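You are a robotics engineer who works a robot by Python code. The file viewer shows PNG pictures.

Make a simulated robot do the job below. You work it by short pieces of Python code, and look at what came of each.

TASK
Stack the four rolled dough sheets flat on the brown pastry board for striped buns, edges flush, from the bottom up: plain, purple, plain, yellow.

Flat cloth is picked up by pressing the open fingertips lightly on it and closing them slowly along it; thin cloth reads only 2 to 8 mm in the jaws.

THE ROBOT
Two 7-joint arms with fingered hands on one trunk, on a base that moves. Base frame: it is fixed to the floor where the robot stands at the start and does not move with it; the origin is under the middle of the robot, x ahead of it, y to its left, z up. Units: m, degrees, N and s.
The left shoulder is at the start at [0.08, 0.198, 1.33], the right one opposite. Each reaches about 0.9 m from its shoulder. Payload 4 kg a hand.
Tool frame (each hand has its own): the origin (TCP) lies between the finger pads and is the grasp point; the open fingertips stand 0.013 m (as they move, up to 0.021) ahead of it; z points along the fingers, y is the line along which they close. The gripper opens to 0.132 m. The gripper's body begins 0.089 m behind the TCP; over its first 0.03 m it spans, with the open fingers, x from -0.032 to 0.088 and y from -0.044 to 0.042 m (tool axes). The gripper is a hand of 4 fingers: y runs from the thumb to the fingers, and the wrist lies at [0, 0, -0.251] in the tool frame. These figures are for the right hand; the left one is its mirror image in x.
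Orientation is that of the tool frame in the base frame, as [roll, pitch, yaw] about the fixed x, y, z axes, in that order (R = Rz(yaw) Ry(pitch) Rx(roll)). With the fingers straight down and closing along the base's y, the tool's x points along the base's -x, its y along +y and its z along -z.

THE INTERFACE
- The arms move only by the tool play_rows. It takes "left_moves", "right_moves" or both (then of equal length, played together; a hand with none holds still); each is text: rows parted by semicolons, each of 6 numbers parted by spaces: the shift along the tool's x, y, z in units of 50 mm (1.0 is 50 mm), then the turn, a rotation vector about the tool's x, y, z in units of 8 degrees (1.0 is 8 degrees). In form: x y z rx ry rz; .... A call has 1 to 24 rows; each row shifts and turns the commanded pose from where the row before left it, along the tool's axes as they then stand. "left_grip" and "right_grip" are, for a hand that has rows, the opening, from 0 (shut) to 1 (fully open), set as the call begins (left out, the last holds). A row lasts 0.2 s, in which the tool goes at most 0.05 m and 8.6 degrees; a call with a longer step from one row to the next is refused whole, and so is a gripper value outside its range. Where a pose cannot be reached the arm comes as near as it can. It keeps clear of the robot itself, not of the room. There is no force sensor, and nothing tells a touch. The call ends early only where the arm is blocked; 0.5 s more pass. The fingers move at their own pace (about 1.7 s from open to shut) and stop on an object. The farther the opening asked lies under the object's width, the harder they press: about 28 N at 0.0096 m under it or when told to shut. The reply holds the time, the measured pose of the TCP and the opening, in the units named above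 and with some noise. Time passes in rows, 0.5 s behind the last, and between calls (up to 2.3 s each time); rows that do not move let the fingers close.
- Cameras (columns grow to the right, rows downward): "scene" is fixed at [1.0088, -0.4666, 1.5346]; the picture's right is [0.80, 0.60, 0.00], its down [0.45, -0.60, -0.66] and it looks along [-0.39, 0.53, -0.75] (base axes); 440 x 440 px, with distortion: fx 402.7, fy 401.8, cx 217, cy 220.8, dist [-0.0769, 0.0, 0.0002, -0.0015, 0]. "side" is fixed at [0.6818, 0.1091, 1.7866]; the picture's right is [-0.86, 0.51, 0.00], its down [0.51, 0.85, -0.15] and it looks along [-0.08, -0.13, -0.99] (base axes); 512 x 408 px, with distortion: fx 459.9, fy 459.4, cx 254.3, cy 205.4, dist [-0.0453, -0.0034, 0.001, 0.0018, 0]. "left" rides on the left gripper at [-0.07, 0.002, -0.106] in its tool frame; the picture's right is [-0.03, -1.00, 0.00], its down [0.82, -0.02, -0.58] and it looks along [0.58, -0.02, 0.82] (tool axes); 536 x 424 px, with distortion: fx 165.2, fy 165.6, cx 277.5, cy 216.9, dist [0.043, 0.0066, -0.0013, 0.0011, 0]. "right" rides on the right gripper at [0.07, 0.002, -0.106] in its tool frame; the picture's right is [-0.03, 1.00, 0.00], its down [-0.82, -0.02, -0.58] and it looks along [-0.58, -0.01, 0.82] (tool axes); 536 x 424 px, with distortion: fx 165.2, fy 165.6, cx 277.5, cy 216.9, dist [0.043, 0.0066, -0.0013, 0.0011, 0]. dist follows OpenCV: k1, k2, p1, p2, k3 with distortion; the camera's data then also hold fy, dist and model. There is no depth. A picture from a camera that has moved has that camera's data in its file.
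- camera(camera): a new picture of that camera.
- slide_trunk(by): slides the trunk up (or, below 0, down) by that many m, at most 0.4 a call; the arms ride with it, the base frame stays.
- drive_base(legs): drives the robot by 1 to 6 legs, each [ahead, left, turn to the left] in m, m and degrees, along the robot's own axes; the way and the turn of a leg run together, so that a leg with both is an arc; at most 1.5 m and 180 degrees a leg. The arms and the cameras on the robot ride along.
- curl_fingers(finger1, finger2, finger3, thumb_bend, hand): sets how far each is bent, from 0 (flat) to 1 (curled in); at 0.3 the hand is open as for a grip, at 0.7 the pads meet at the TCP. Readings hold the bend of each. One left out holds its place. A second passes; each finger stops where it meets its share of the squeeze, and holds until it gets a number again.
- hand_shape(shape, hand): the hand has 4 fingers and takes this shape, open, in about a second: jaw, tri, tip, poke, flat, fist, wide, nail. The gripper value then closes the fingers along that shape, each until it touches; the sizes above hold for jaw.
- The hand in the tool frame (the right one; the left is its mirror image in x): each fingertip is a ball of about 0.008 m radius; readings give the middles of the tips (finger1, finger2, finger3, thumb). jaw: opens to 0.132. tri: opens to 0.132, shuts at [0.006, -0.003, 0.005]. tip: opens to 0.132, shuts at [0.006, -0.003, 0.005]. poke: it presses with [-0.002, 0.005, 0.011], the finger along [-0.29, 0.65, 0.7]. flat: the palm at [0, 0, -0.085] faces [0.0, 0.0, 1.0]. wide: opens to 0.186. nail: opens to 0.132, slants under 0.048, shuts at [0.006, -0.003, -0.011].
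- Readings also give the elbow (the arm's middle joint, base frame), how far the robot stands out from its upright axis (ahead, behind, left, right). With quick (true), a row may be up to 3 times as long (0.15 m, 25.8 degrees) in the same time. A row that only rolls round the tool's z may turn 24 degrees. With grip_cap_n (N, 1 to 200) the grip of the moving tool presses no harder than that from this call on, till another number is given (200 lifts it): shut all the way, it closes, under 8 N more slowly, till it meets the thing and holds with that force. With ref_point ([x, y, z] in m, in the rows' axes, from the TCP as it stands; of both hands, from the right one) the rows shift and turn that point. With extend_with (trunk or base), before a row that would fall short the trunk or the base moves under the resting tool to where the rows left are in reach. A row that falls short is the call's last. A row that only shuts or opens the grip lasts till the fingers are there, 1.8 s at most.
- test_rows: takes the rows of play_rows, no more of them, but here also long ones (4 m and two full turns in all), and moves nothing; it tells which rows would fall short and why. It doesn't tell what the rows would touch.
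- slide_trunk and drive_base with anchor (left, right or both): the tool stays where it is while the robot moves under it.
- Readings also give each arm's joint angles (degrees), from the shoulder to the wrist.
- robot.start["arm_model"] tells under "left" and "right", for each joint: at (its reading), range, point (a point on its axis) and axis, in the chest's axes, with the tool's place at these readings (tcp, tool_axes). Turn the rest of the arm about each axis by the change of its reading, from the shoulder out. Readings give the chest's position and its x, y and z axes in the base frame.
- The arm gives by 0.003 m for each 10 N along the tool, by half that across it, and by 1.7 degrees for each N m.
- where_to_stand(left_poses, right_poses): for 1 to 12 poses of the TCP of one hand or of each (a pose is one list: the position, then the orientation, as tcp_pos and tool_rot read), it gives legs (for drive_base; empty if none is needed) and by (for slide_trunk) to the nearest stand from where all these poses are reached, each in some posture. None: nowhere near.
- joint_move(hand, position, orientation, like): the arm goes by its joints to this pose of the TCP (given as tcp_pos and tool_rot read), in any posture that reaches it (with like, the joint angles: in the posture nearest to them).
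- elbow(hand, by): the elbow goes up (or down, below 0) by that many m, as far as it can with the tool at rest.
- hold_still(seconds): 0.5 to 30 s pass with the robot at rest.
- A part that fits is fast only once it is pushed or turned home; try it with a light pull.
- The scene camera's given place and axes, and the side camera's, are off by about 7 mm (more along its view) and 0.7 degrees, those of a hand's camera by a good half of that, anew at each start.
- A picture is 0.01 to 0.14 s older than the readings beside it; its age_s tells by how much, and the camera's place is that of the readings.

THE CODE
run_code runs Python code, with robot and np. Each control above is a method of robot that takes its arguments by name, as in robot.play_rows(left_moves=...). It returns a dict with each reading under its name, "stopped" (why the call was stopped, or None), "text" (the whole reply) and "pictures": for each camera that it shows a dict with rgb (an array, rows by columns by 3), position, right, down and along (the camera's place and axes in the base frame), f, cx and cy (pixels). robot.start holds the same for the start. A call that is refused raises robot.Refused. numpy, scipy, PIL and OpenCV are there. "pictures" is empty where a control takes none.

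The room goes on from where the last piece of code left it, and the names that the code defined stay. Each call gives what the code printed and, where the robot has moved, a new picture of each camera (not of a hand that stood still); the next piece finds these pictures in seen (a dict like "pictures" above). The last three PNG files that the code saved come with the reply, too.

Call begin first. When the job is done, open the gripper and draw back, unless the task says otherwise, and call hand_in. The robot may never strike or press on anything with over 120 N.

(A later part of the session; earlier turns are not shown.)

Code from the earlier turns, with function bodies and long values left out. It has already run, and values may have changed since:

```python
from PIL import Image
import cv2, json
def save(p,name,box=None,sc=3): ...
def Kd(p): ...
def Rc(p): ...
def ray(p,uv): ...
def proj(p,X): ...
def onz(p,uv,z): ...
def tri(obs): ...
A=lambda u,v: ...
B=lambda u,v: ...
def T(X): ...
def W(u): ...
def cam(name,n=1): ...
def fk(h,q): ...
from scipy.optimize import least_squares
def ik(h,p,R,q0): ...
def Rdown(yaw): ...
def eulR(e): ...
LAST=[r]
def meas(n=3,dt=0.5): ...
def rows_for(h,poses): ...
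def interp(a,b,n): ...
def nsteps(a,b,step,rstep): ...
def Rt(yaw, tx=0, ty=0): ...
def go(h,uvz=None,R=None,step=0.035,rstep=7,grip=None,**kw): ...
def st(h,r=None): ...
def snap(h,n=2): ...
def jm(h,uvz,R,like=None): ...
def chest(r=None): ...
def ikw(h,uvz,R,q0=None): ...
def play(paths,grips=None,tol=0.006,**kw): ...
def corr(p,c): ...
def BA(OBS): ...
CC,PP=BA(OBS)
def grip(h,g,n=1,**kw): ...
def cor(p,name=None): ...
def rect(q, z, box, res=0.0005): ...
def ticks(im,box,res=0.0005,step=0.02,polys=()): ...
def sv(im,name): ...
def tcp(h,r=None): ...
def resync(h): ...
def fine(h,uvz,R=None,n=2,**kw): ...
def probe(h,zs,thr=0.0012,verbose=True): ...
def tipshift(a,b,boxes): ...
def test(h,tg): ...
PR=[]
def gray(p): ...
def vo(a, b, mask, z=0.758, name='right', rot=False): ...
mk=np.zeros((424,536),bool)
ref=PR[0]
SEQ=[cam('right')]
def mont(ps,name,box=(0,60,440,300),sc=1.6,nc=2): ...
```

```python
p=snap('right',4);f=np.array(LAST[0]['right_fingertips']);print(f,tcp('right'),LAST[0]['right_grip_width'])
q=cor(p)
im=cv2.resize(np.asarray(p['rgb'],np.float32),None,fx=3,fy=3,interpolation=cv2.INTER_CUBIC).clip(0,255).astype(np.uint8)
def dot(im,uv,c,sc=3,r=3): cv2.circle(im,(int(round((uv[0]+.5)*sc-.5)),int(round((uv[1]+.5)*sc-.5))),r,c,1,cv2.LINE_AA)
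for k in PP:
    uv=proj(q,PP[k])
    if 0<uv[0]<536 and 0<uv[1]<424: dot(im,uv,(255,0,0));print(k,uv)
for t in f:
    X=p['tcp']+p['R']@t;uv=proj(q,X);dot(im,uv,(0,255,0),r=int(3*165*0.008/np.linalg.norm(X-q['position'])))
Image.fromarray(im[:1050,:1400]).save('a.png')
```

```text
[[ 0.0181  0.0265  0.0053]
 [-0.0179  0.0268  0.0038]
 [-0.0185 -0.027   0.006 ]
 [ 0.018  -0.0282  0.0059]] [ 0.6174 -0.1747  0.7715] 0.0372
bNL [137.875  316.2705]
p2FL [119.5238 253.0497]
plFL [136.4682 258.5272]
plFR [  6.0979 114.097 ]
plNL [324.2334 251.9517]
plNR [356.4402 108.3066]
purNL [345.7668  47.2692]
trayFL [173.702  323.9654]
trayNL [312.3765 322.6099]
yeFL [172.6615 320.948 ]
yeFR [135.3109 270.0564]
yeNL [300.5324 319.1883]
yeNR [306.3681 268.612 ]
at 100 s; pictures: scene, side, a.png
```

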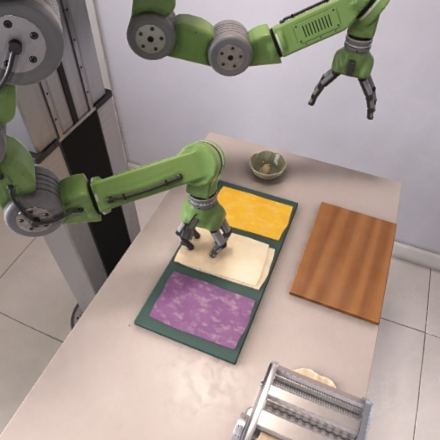

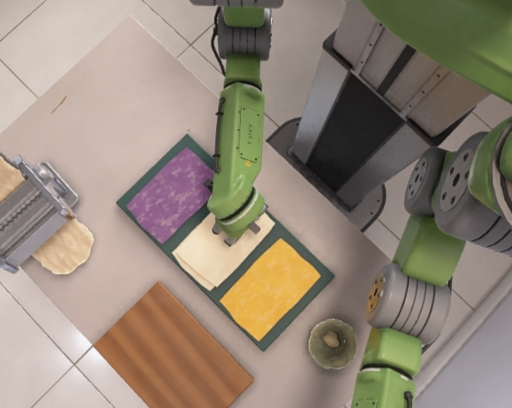

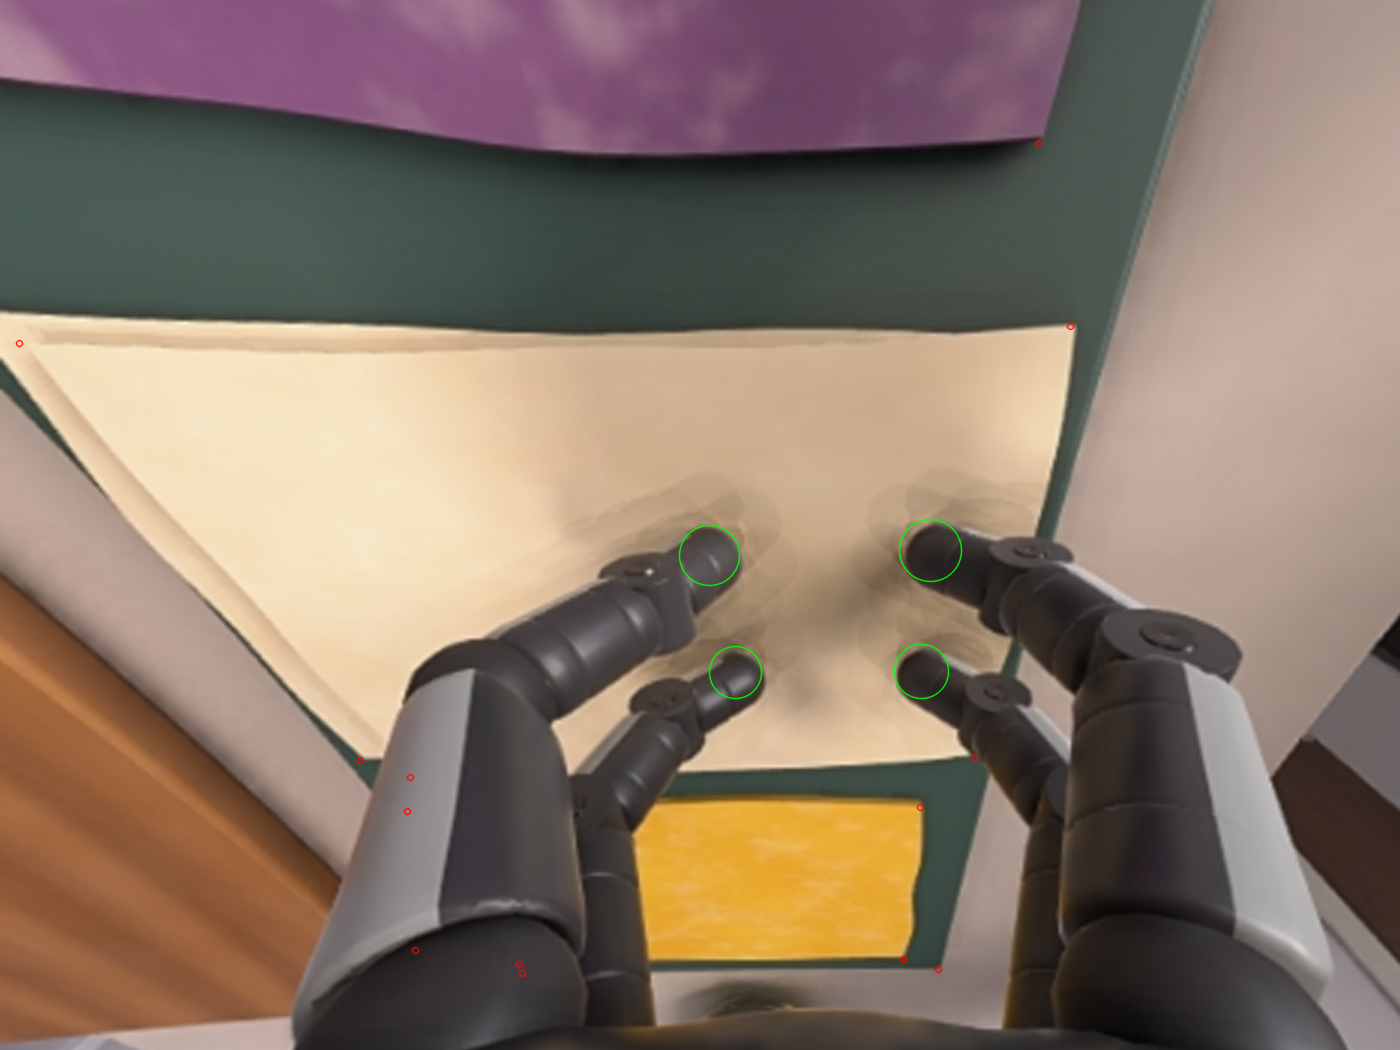

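```python
go('right',[0.617,-0.1755,0.781],step=0.004);grip('right',0.42,3,grip_cap_n=200);robot.hold_still(seconds=0.5)
p=cam('right');print(vo(ref,p,mk),tcp('right'));PR=[p]
for z in [0.775,0.773,0.771,0.770,0.769,0.768,0.767,0.766]:
    r=go('right',[0.617,-0.1755,z]);r=robot.hold_still(seconds=0.5);LAST[0]=r;p=cam('right');PR.append(p);f=np.array(r['right_fingertips'])
    d=vo(ref,p,mk)
    print(r['t'],'cmd %.4f meas %.4f'%(z,tcp('right')[2]),'vo z %.4f'%(0.781+d[2]/1000),d,f[:,2],f[:,1])
    if 0.781+d[2]/1000-z>0.003:break
mont([PR[0],PR[2],PR[-2],PR[-1]],'a.png',(160,90,400,280),2.8)
```

```text
[0.348  0.3399 0.1741] [ 0.617  -0.1754  0.7795]
103.6 cmd 0.7750 meas 0.7748 vo z 0.7759 [ 0.3227  0.4027 -5.1449] [0.0065 0.0053 0.0047 0.0039] [ 0.0358  0.0355 -0.0357 -0.0346]
104.7 cmd 0.7730 meas 0.7722 vo z 0.7737 [ 0.3051  0.4808 -7.307 ] [0.0065 0.0053 0.0047 0.0039] [ 0.0358  0.0355 -0.0357 -0.0346]
105.7 cmd 0.7710 meas 0.7719 vo z 0.7730 [ 0.3201  0.5188 -8.0424] [0.0049 0.0053 0.0047 0.0039] [ 0.0359  0.0355 -0.0357 -0.0346]
106.9 cmd 0.7700 meas 0.7718 vo z 0.7729 [ 0.3721  0.5802 -8.1261] [0.0049 0.0053 0.0058 0.0063] [ 0.0359  0.0364 -0.0351 -0.0346]
107.7 cmd 0.7690 meas 0.7715 vo z 0.7728 [ 0.4901  0.5036 -8.1745] [0.0049 0.0053 0.0047 0.0054] [ 0.0359  0.0364 -0.0352 -0.0366]
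at 108 s; pictures: scene, right, side, a.png
```

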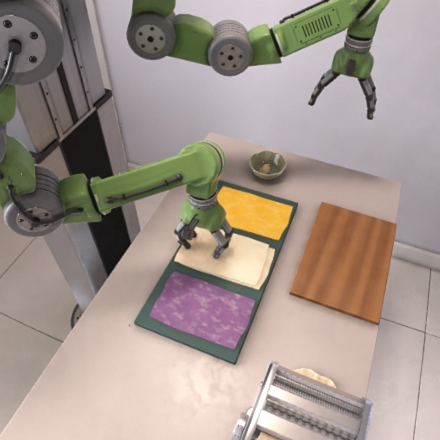

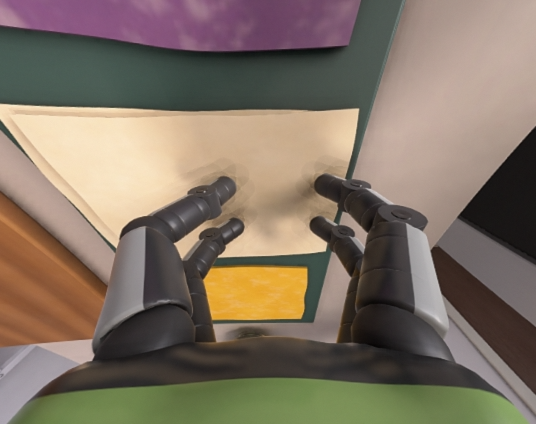

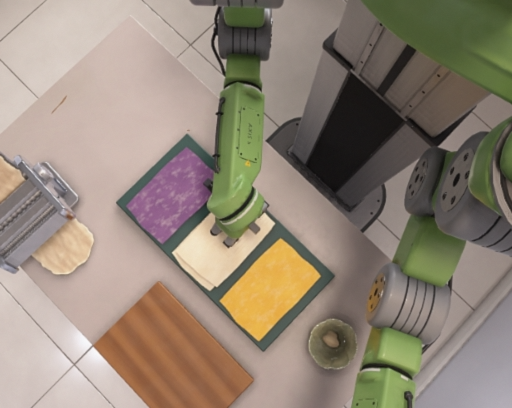

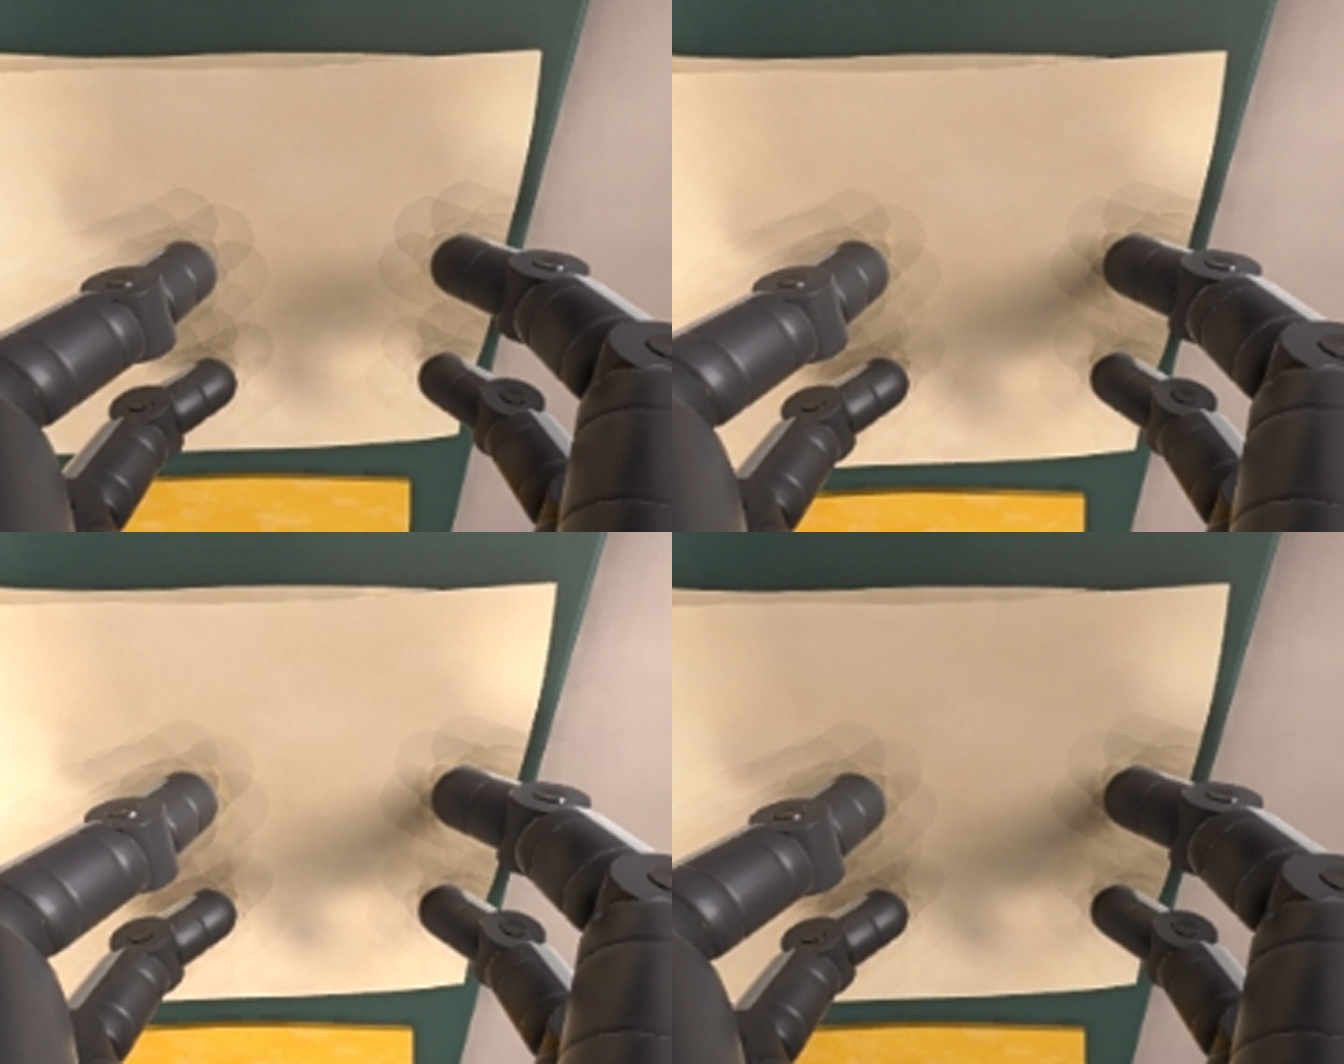

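```python
SEQ=[cam('right')]
for g in [0.37,0.32,0.27]:
    r=grip('right',g,3);p=cam('right');SEQ.append(p);f=np.array(r['right_fingertips'])
    print(g,r['t'],r['right_grip_width'],tcp('right'),vo(ref,p,mk),f[:,2],f[:,1])
mont(SEQ,'a.png')
```

```text
0.37 109.0 0.0448 [ 0.6182 -0.1748  0.7711] [ 0.8378  1.0007 -8.3064] [0.0049 0.0058 0.0052 0.005 ] [ 0.0288  0.0279 -0.0293 -0.0306]
0.32 114.9 0.0473 [ 0.6179 -0.1751  0.7716] [ 0.5624  0.6927 -8.0723] [0.0041 0.0046 0.0054 0.0062] [ 0.0329  0.032  -0.0323 -0.032 ]
0.27 120.8 0.048 [ 0.6181 -0.175   0.7714] [ 0.5851  0.7693 -8.1507] [0.0041 0.0046 0.0049 0.006 ] [ 0.0329  0.032  -0.0339 -0.0321]
at 121 s; pictures: scene, right, side, a.png
```

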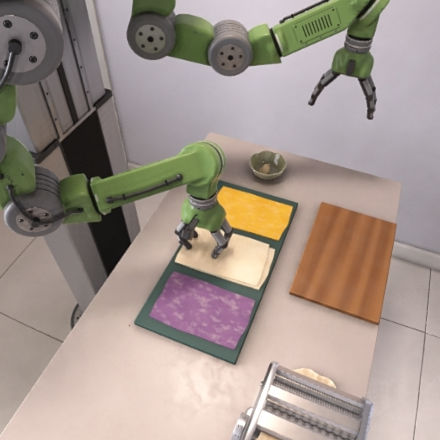

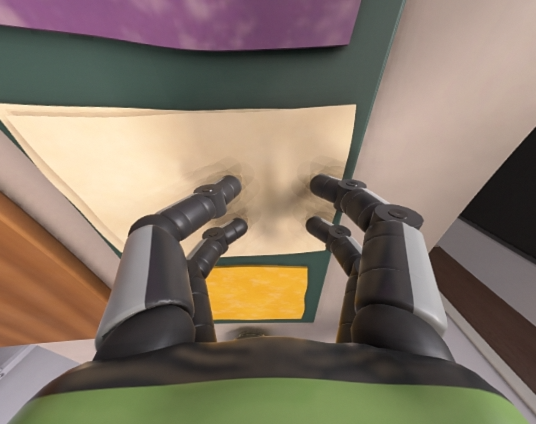

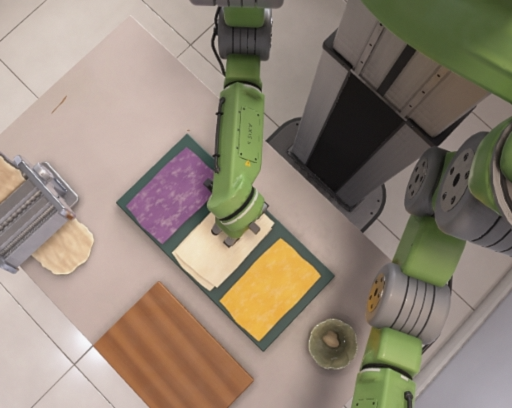

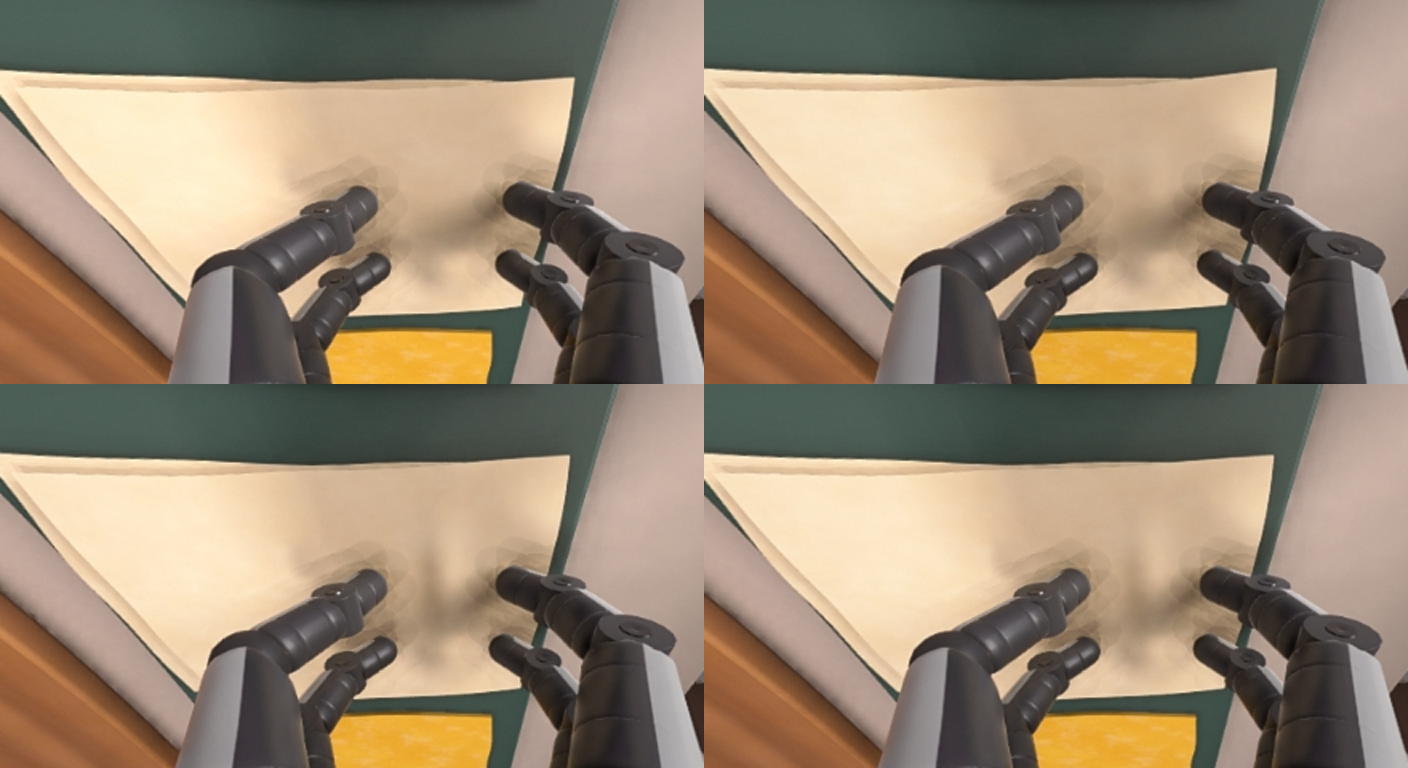

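```python
SEQ=[cam('right')]
def rep(tag=''):
    r=LAST[0];p=cam('right');SEQ.append(p);f=np.array(r['right_fingertips'])
    print(tag,r['t'],'w',r['right_grip_width'],tcp('right'),vo(ref,p,mk),f[:,2],f[:,1],r['right_bend'])
for z in [0.770,0.771]:
    go('right',[0.617,-0.1755,z]);LAST[0]=robot.hold_still(seconds=0.6);rep(z)
print(LAST[0]['text'][:200])
mont(SEQ,'a.png')
```

```text
0.77 121.8 w 0.0482 [ 0.6181 -0.1751  0.7715] [ 0.8121  0.7636 -7.9072] [0.0041 0.005  0.0046 0.006 ] [ 0.0329  0.0334 -0.0321 -0.0321] [0.55, 0.55, 0.55, 0.56]
0.771 123.1 w 0.0495 [ 0.6182 -0.1748  0.7712] [ 0.8457  0.5432 -8.2329] [0.0042 0.0047 0.0046 0.0053] [ 0.0332  0.032  -0.0321 -0.0318] [0.55, 0.55, 0.55, 0.55]
t: 123.1
left_tcp_pos: [0.736, 0.4322, 0.961]
left_tool_rot: [180.0, 0.2, -75.6]
left_grip_width: 0.1318
left_shape: jaw
left_bend: [0.3, 0.3, 0.3, 0.3]
left_fingertips: [[-0.0182, 0.0734, 0.0052], [0
at 123 s; pictures: scene, side, a.png
```

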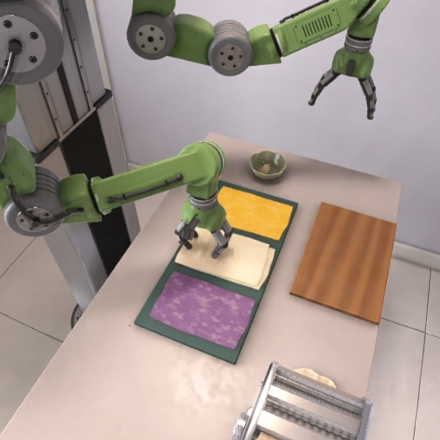

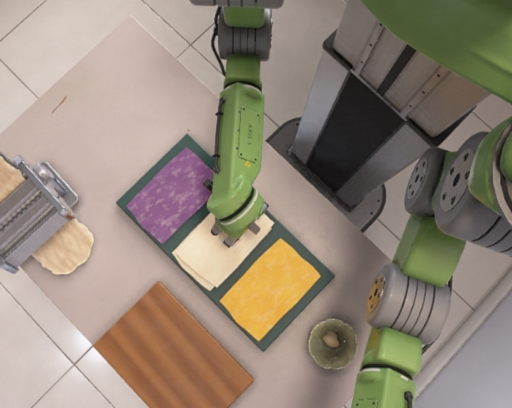

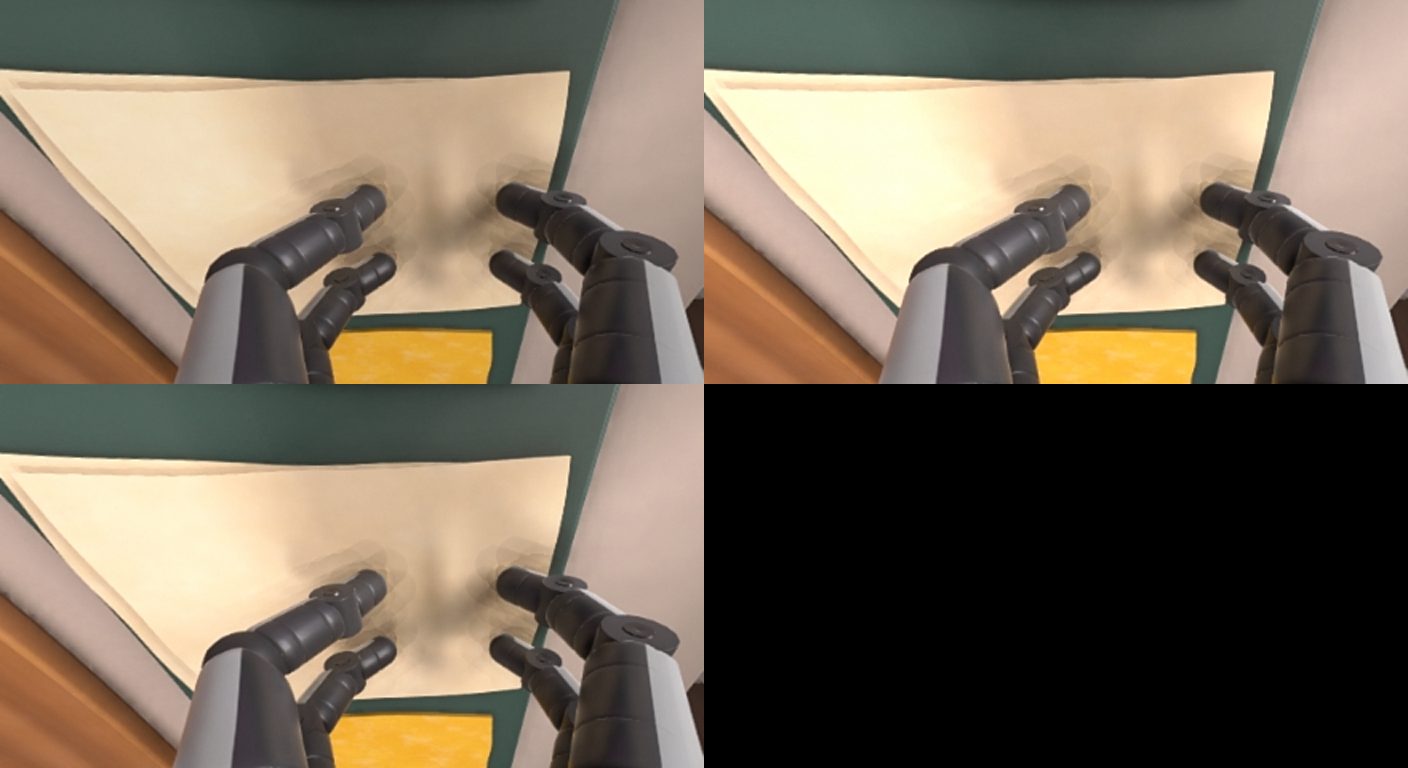

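```python
SEQ=[cam('right')]
r=grip('right',0.18,3);rep(0.18)
LAST[0]=robot.hold_still(seconds=0.6);rep()
mont(SEQ,'a.png')
```

```text
0.18 129.0 w 0.0505 [ 0.6181 -0.1748  0.7713] [ 0.6246  0.4804 -8.1958] [0.0056 0.0047 0.0052 0.0044] [ 0.0317  0.032  -0.0334 -0.0331] [0.55, 0.55, 0.55, 0.54]
 129.6 w 0.0491 [ 0.6181 -0.1748  0.7713] [ 0.6584  0.4376 -8.121 ] [0.0056 0.0047 0.0052 0.0044] [ 0.0317  0.032  -0.0334 -0.0331] [0.55, 0.55, 0.55, 0.55]
at 130 s; pictures: scene, side, a.png
```

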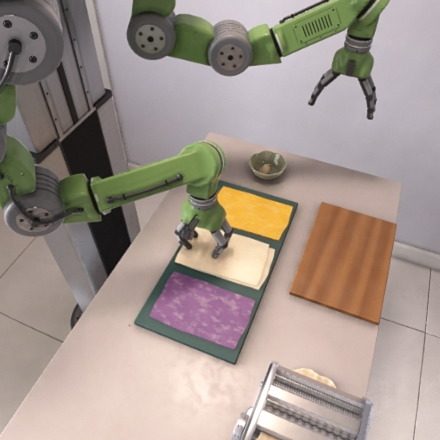

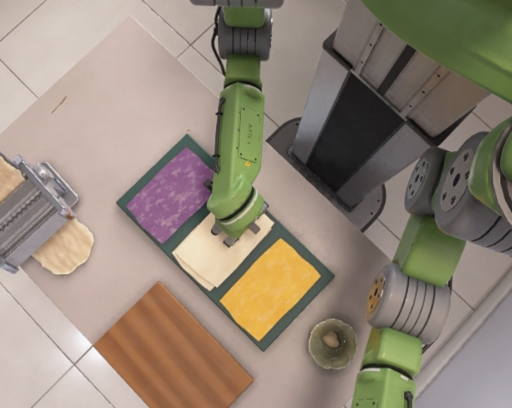

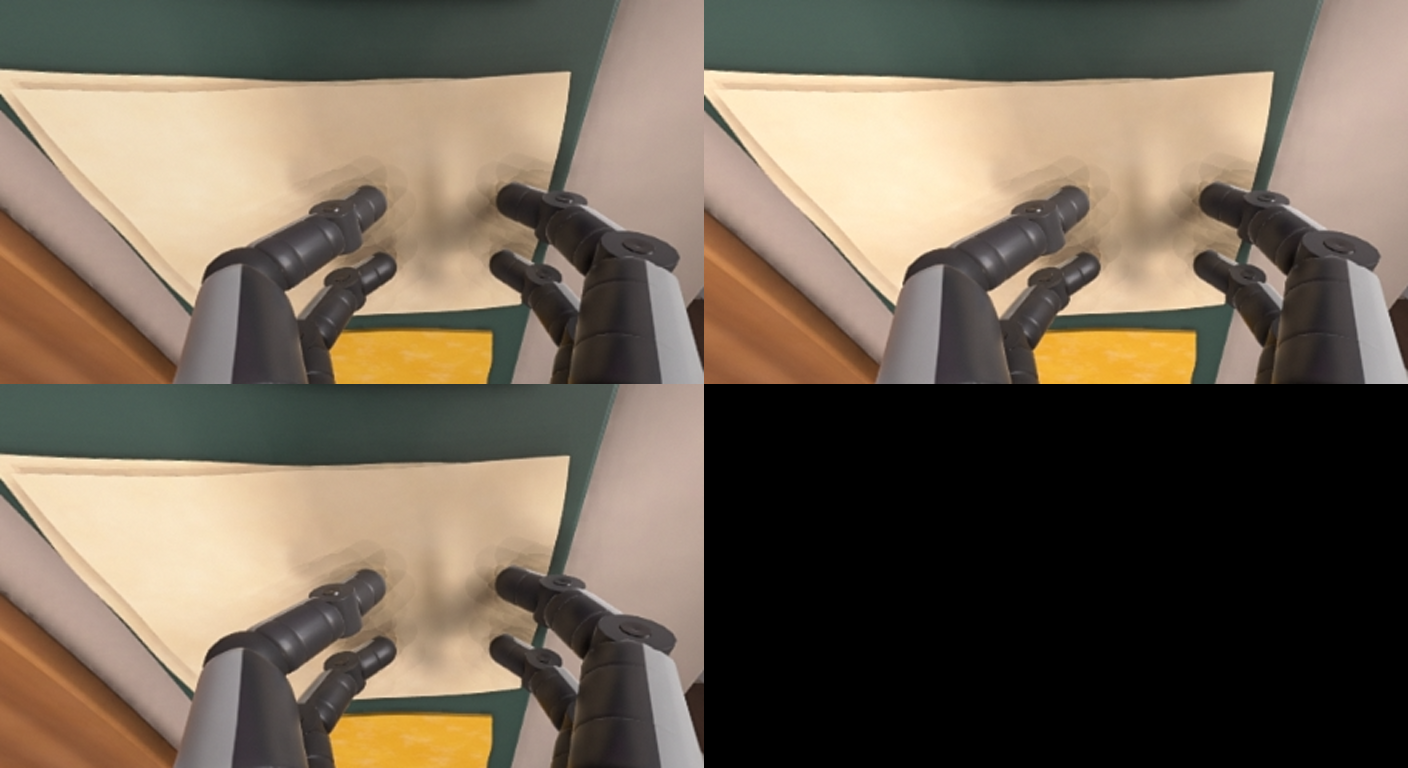

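```python
SEQ=[cam('right')]
r=grip('right',0.0,3);rep('shut')
for z in [0.7715,0.772,0.7725]:
    if LAST[0]['right_grip_width']<0.04:break
    go('right',[0.617,-0.1755,z]);LAST[0]=robot.hold_still(seconds=0.6);rep(z)
mont(SEQ[-4:],'a.png')
```

```text
shut 135.2 w 0.049 [ 0.6181 -0.1748  0.7713] [ 0.6794  0.5031 -8.1604] [0.0056 0.0048 0.0052 0.0051] [ 0.0317  0.0335 -0.0334 -0.0321] [0.55, 0.55, 0.55, 0.55]
0.7715 136.2 w 0.049 [ 0.6175 -0.175   0.7721] [ 0.468   0.5281 -7.9914] [0.0056 0.0048 0.0057 0.0049] [ 0.0317  0.0335 -0.0327 -0.0333] [0.55, 0.55, 0.55, 0.55]
0.772 137.5 w 0.0498 [ 0.6176 -0.1753  0.7722] [ 0.504   0.2451 -8.1205] [0.0045 0.0048 0.0054 0.0049] [ 0.0329  0.0335 -0.0325 -0.0333] [0.55, 0.55, 0.55, 0.55]
0.7725 138.4 w 0.0495 [ 0.6176 -0.1753  0.7722] [ 0.5367  0.2326 -7.9853] [0.0048 0.0048 0.0054 0.0049] [ 0.0321  0.0335 -0.0325 -0.0333] [0.55, 0.55, 0.55, 0.55]
at 138 s; pictures: scene, side, a.png
```

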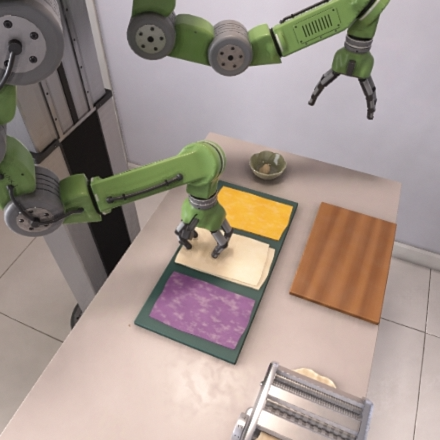

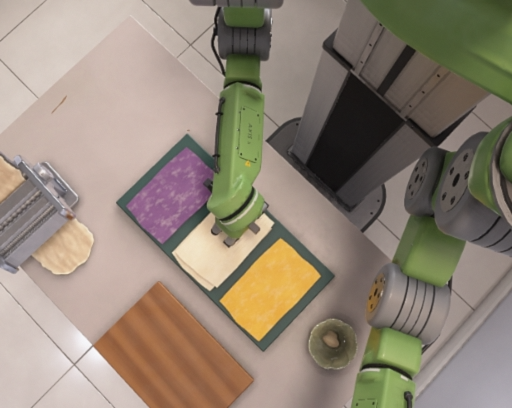

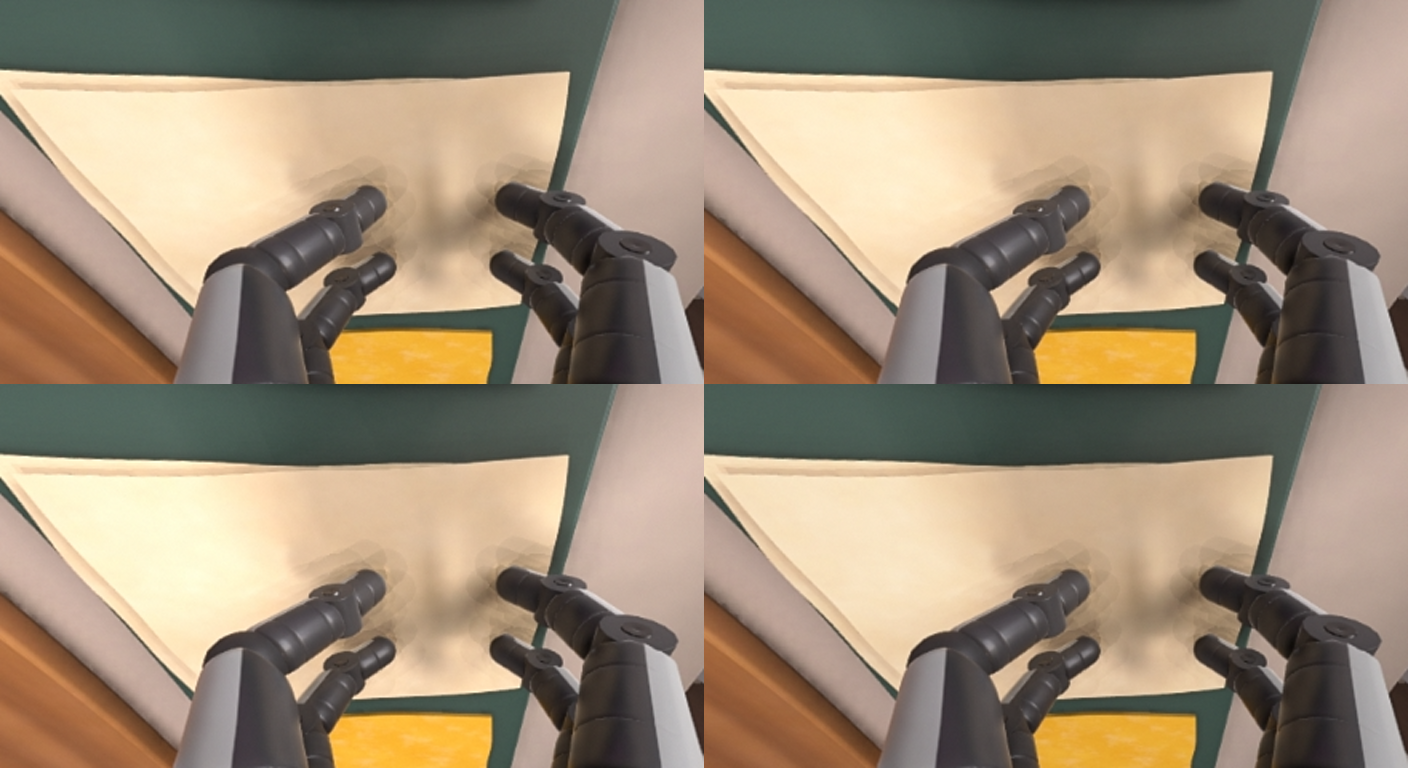

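```python
SEQ=[cam('right')]
for z in [0.773,0.7735,0.774,0.7745,0.775]:
    if LAST[0]['right_grip_width']<0.044:break
    go('right',[0.617,-0.1755,z]);LAST[0]=robot.hold_still(seconds=0.6);rep(z)
mont(SEQ[-4:],'a.png')
```

```text
0.773 139.8 w 0.0493 [ 0.6181 -0.1744  0.7717] [ 0.5108  0.2715 -7.3812] [0.0048 0.0048 0.0053 0.0049] [ 0.0321  0.0335 -0.0319 -0.0333] [0.55, 0.55, 0.55, 0.55]
0.7735 143.0 w 0.0492 [ 0.6161 -0.1764  0.7729] [-0.4313 -0.0515 -6.8618] [0.0048 0.0048 0.0053 0.0049] [ 0.0321  0.0335 -0.0319 -0.0333] [0.55, 0.55, 0.55, 0.55]
0.774 145.9 w 0.0492 [ 0.6161 -0.1764  0.7729] [-0.4349 -0.0629 -6.8822] [0.0048 0.0048 0.0053 0.0049] [ 0.0321  0.0335 -0.0319 -0.0333] [0.55, 0.55, 0.55, 0.55]
0.7745 148.9 w 0.0492 [ 0.6161 -0.1764  0.7735] [-0.4544 -0.0095 -6.2677] [0.0048 0.0048 0.0053 0.0049] [ 0.0321  0.0335 -0.0319 -0.0333] [0.55, 0.55, 0.55, 0.55]
0.775 152.0 w 0.0492 [ 0.6152 -0.1758  0.7743] [-0.4438  0.033  -5.688 ] [0.0048 0.0048 0.0053 0.0049] [ 0.0321  0.0335 -0.0319 -0.0333] [0.55, 0.55, 0.55, 0.55]
at 153 s; pictures: scene, side, a.png
```

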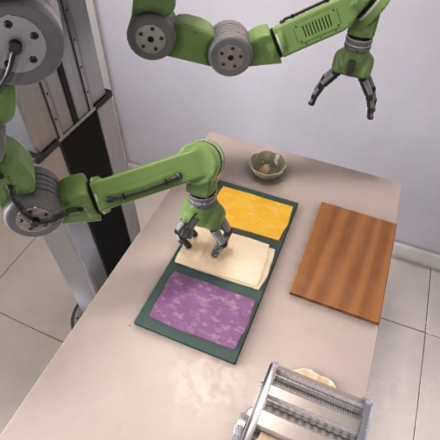

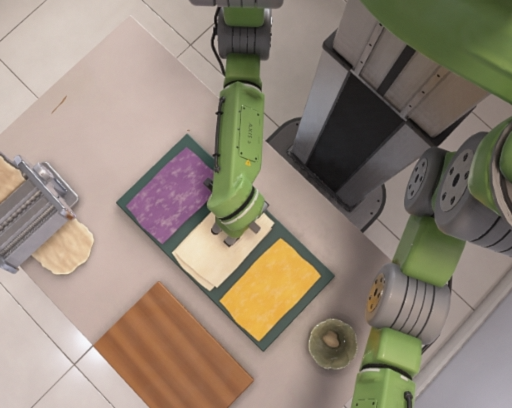

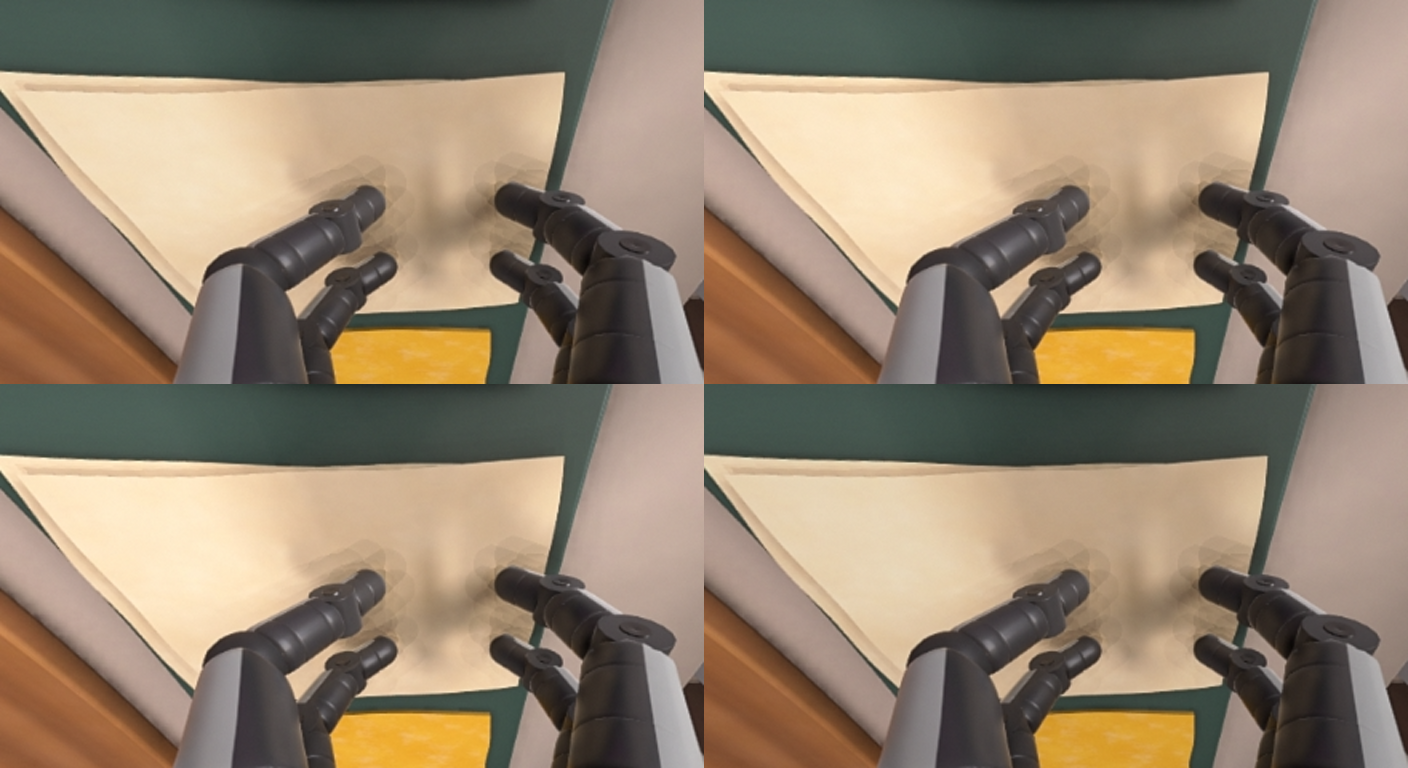

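```python
SEQ=[]
go('right',[0.617,-0.1755,0.780],step=0.004);grip('right',0.44,3);rep('open')
go('right',[0.617,-0.1755,0.774],step=0.003);go('right',[0.617,-0.1755,0.7705],step=0.002);LAST[0]=robot.hold_still(seconds=0.5);rep('down')
def curl(h,b,**kw):
    a=dict(finger1=b,finger2=b,finger3=b,thumb_bend=b);a.update(kw)
    LAST[0]=robot.curl_fingers(hand=h,**a);return LAST[0]
for b in [0.56,0.60]:
    curl('right',b);rep(b)
mont(SEQ[-4:],'a.png')
```

```text
open 157.1 w 0.0573 [ 0.6167 -0.1754  0.7785] [-0.3609  0.0958 -0.8104] [0.0049 0.0066 0.0051 0.0051] [ 0.0373  0.0369 -0.0369 -0.0377] [0.53, 0.53, 0.53, 0.53]
down 158.9 w 0.0575 [ 0.6178 -0.1763  0.7716] [ 0.9492 -0.2795 -8.3417] [0.0049 0.0045 0.0051 0.0051] [ 0.0373  0.0369 -0.0369 -0.0377] [0.53, 0.53, 0.53, 0.53]
0.56 159.9 w 0.0494 [ 0.6177 -0.1761  0.7718] [ 0.8012 -0.0037 -8.0065] [0.005  0.0058 0.0046 0.0047] [ 0.0324  0.0326 -0.0341 -0.032 ] [0.55, 0.55, 0.54, 0.56]
0.6 160.8 w 0.0362 [ 0.6178 -0.1759  0.7721] [ 0.9563  0.1401 -7.5743] [0.006  0.0058 0.0063 0.0045] [ 0.0255  0.026  -0.0278 -0.0245] [0.59, 0.59, 0.58, 0.6]
at 161 s; pictures: scene, right, side, a.png
```

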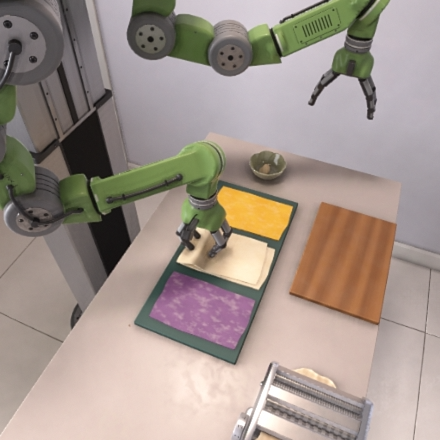

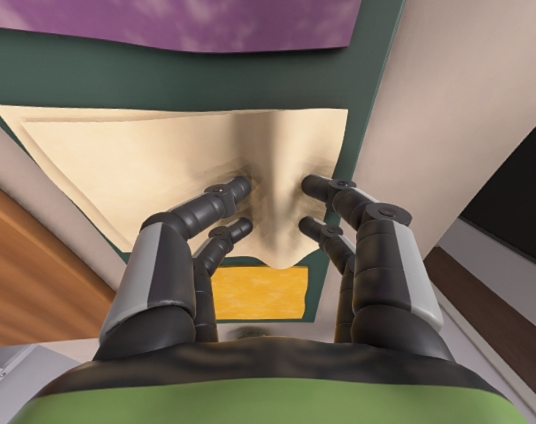

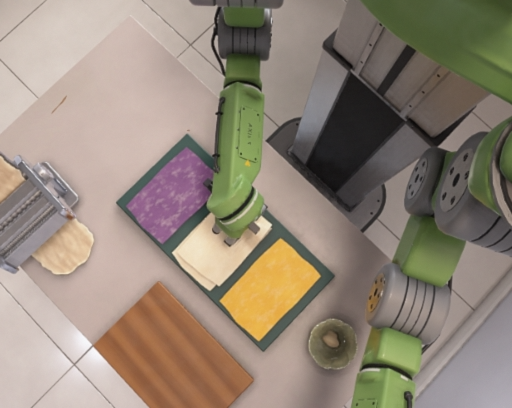

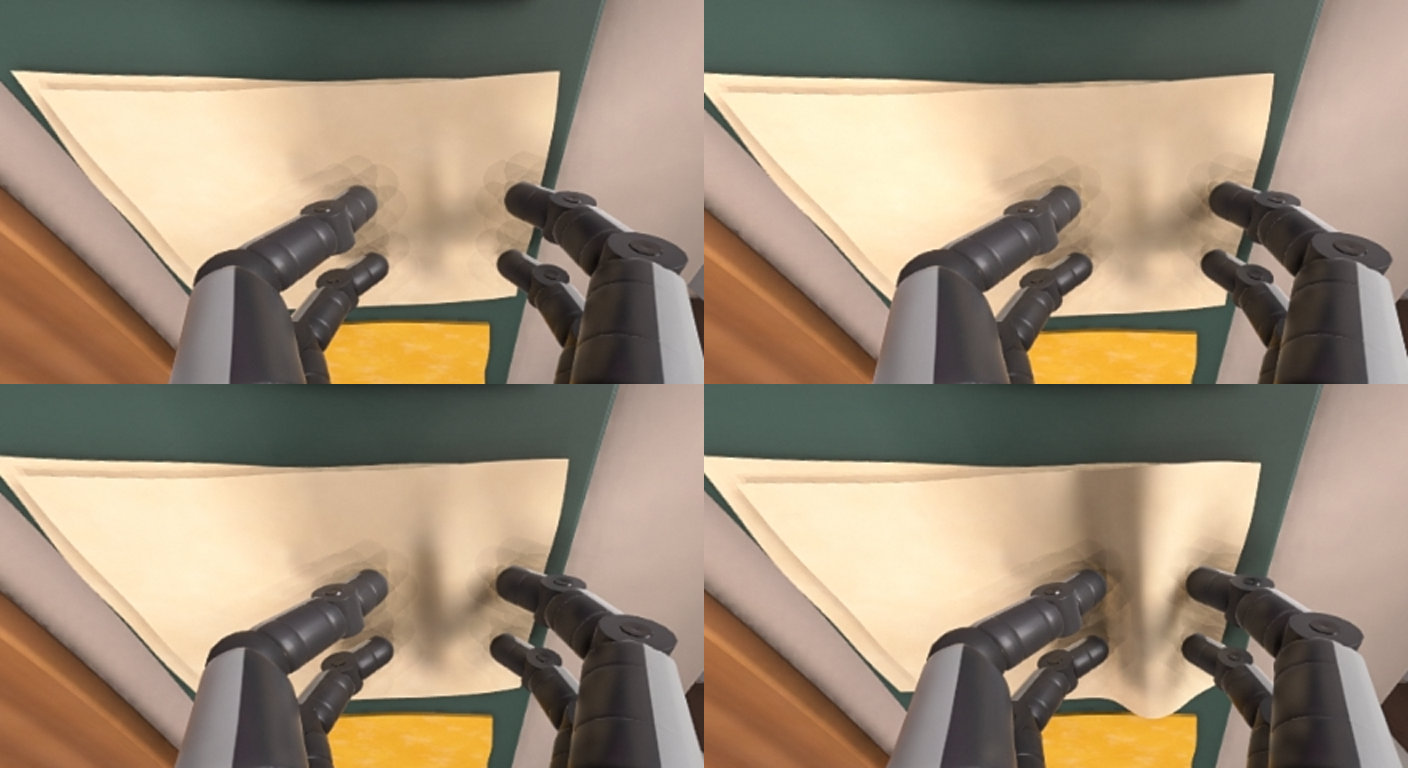

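```python
SEQ=[]
for b in [0.63,0.66,0.68,0.70]:
    curl('right',b);rep(b)
mont(SEQ[-4:],'a.png')
```

```text
0.63 161.7 w 0.0263 [ 0.6176 -0.1757  0.7721] [ 0.5533  0.3016 -7.77  ] [0.0059 0.0056 0.0066 0.0048] [ 0.0208  0.0193 -0.0223 -0.0197] [0.62, 0.62, 0.61, 0.63]
0.66 162.6 w 0.0169 [ 0.6167 -0.1767  0.7715] [ 0.7211  0.4464 -7.7288] [0.0051 0.006  0.0062 0.0059] [ 0.0166  0.0155 -0.0171 -0.0144] [0.64, 0.66, 0.65, 0.66]
0.68 163.5 w 0.0116 [ 0.6165 -0.1767  0.7717] [ 0.4994  0.4695 -7.6802] [0.0062 0.0056 0.0063 0.0066] [ 0.0157  0.0127 -0.0139 -0.012 ] [0.66, 0.67, 0.66, 0.68]
0.7 164.4 w 0.0066 [ 0.6161 -0.1747  0.772 ] [-0.3498  0.4254 -7.6077] [0.0063 0.006  0.0058 0.005 ] [ 0.0114  0.0098 -0.0105 -0.0093] [0.67, 0.68, 0.68, 0.69]
at 164 s; pictures: scene, right, side, a.png
```

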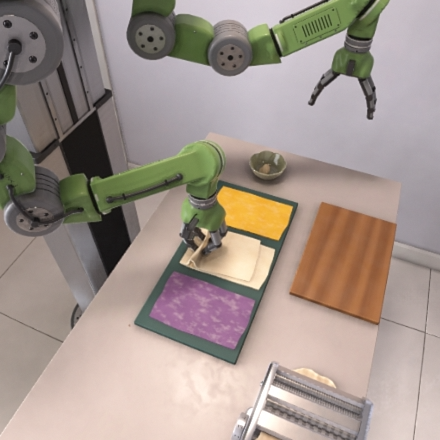

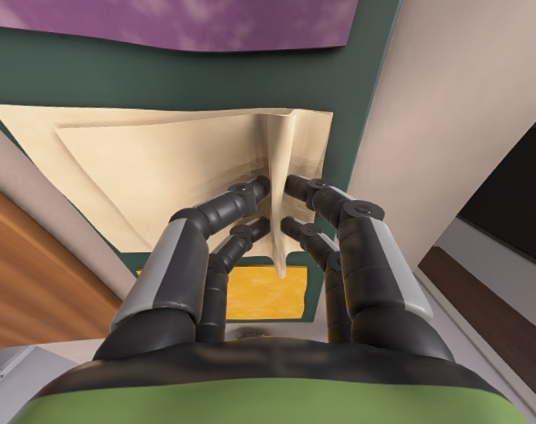

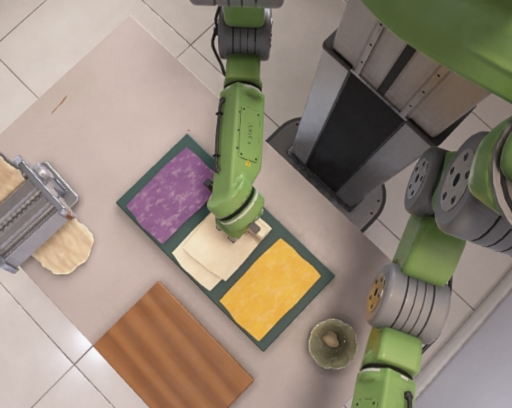

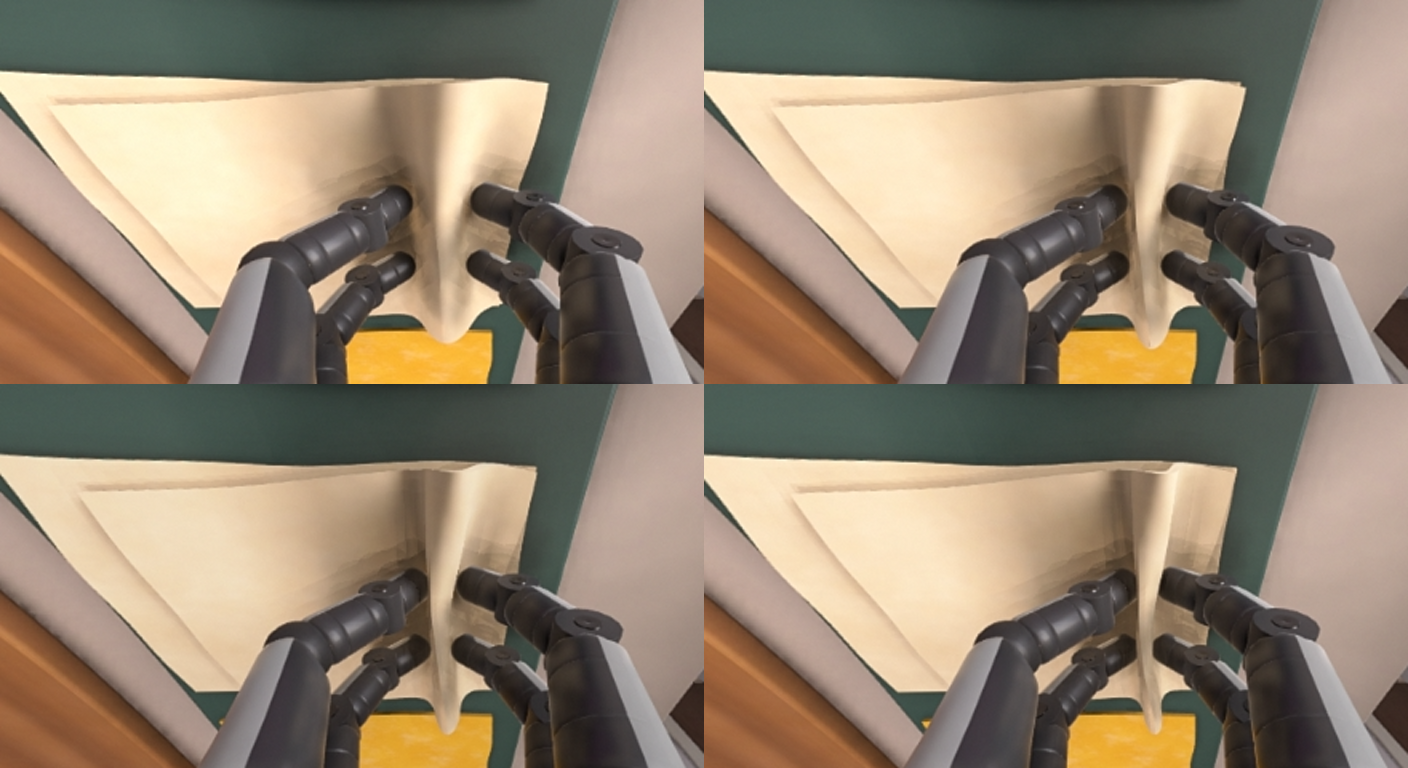

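```python
p=snap('right',3);q=cor(p)
for uv in [(333,112),(56,127),(0,104)]: print(uv,T(onz(q,uv,0.759)))
save(p,'a.png',(180,80,380,300),5)
sc=cam('scene',4);save(sc,'b.png',(160,200,290,310),8)
sd=cam('side',4);save(sd,'c.png',(160,170,300,300),7)
```

```text
(333, 112) [ 0.5788 -0.2355  0.759 ]
(56, 127) [ 0.7486 -0.2258  0.759 ]
(0, 104) [ 0.767  -0.2353  0.759 ]
at 165 s; pictures: scene, side, a.png, b.png, c.png
```

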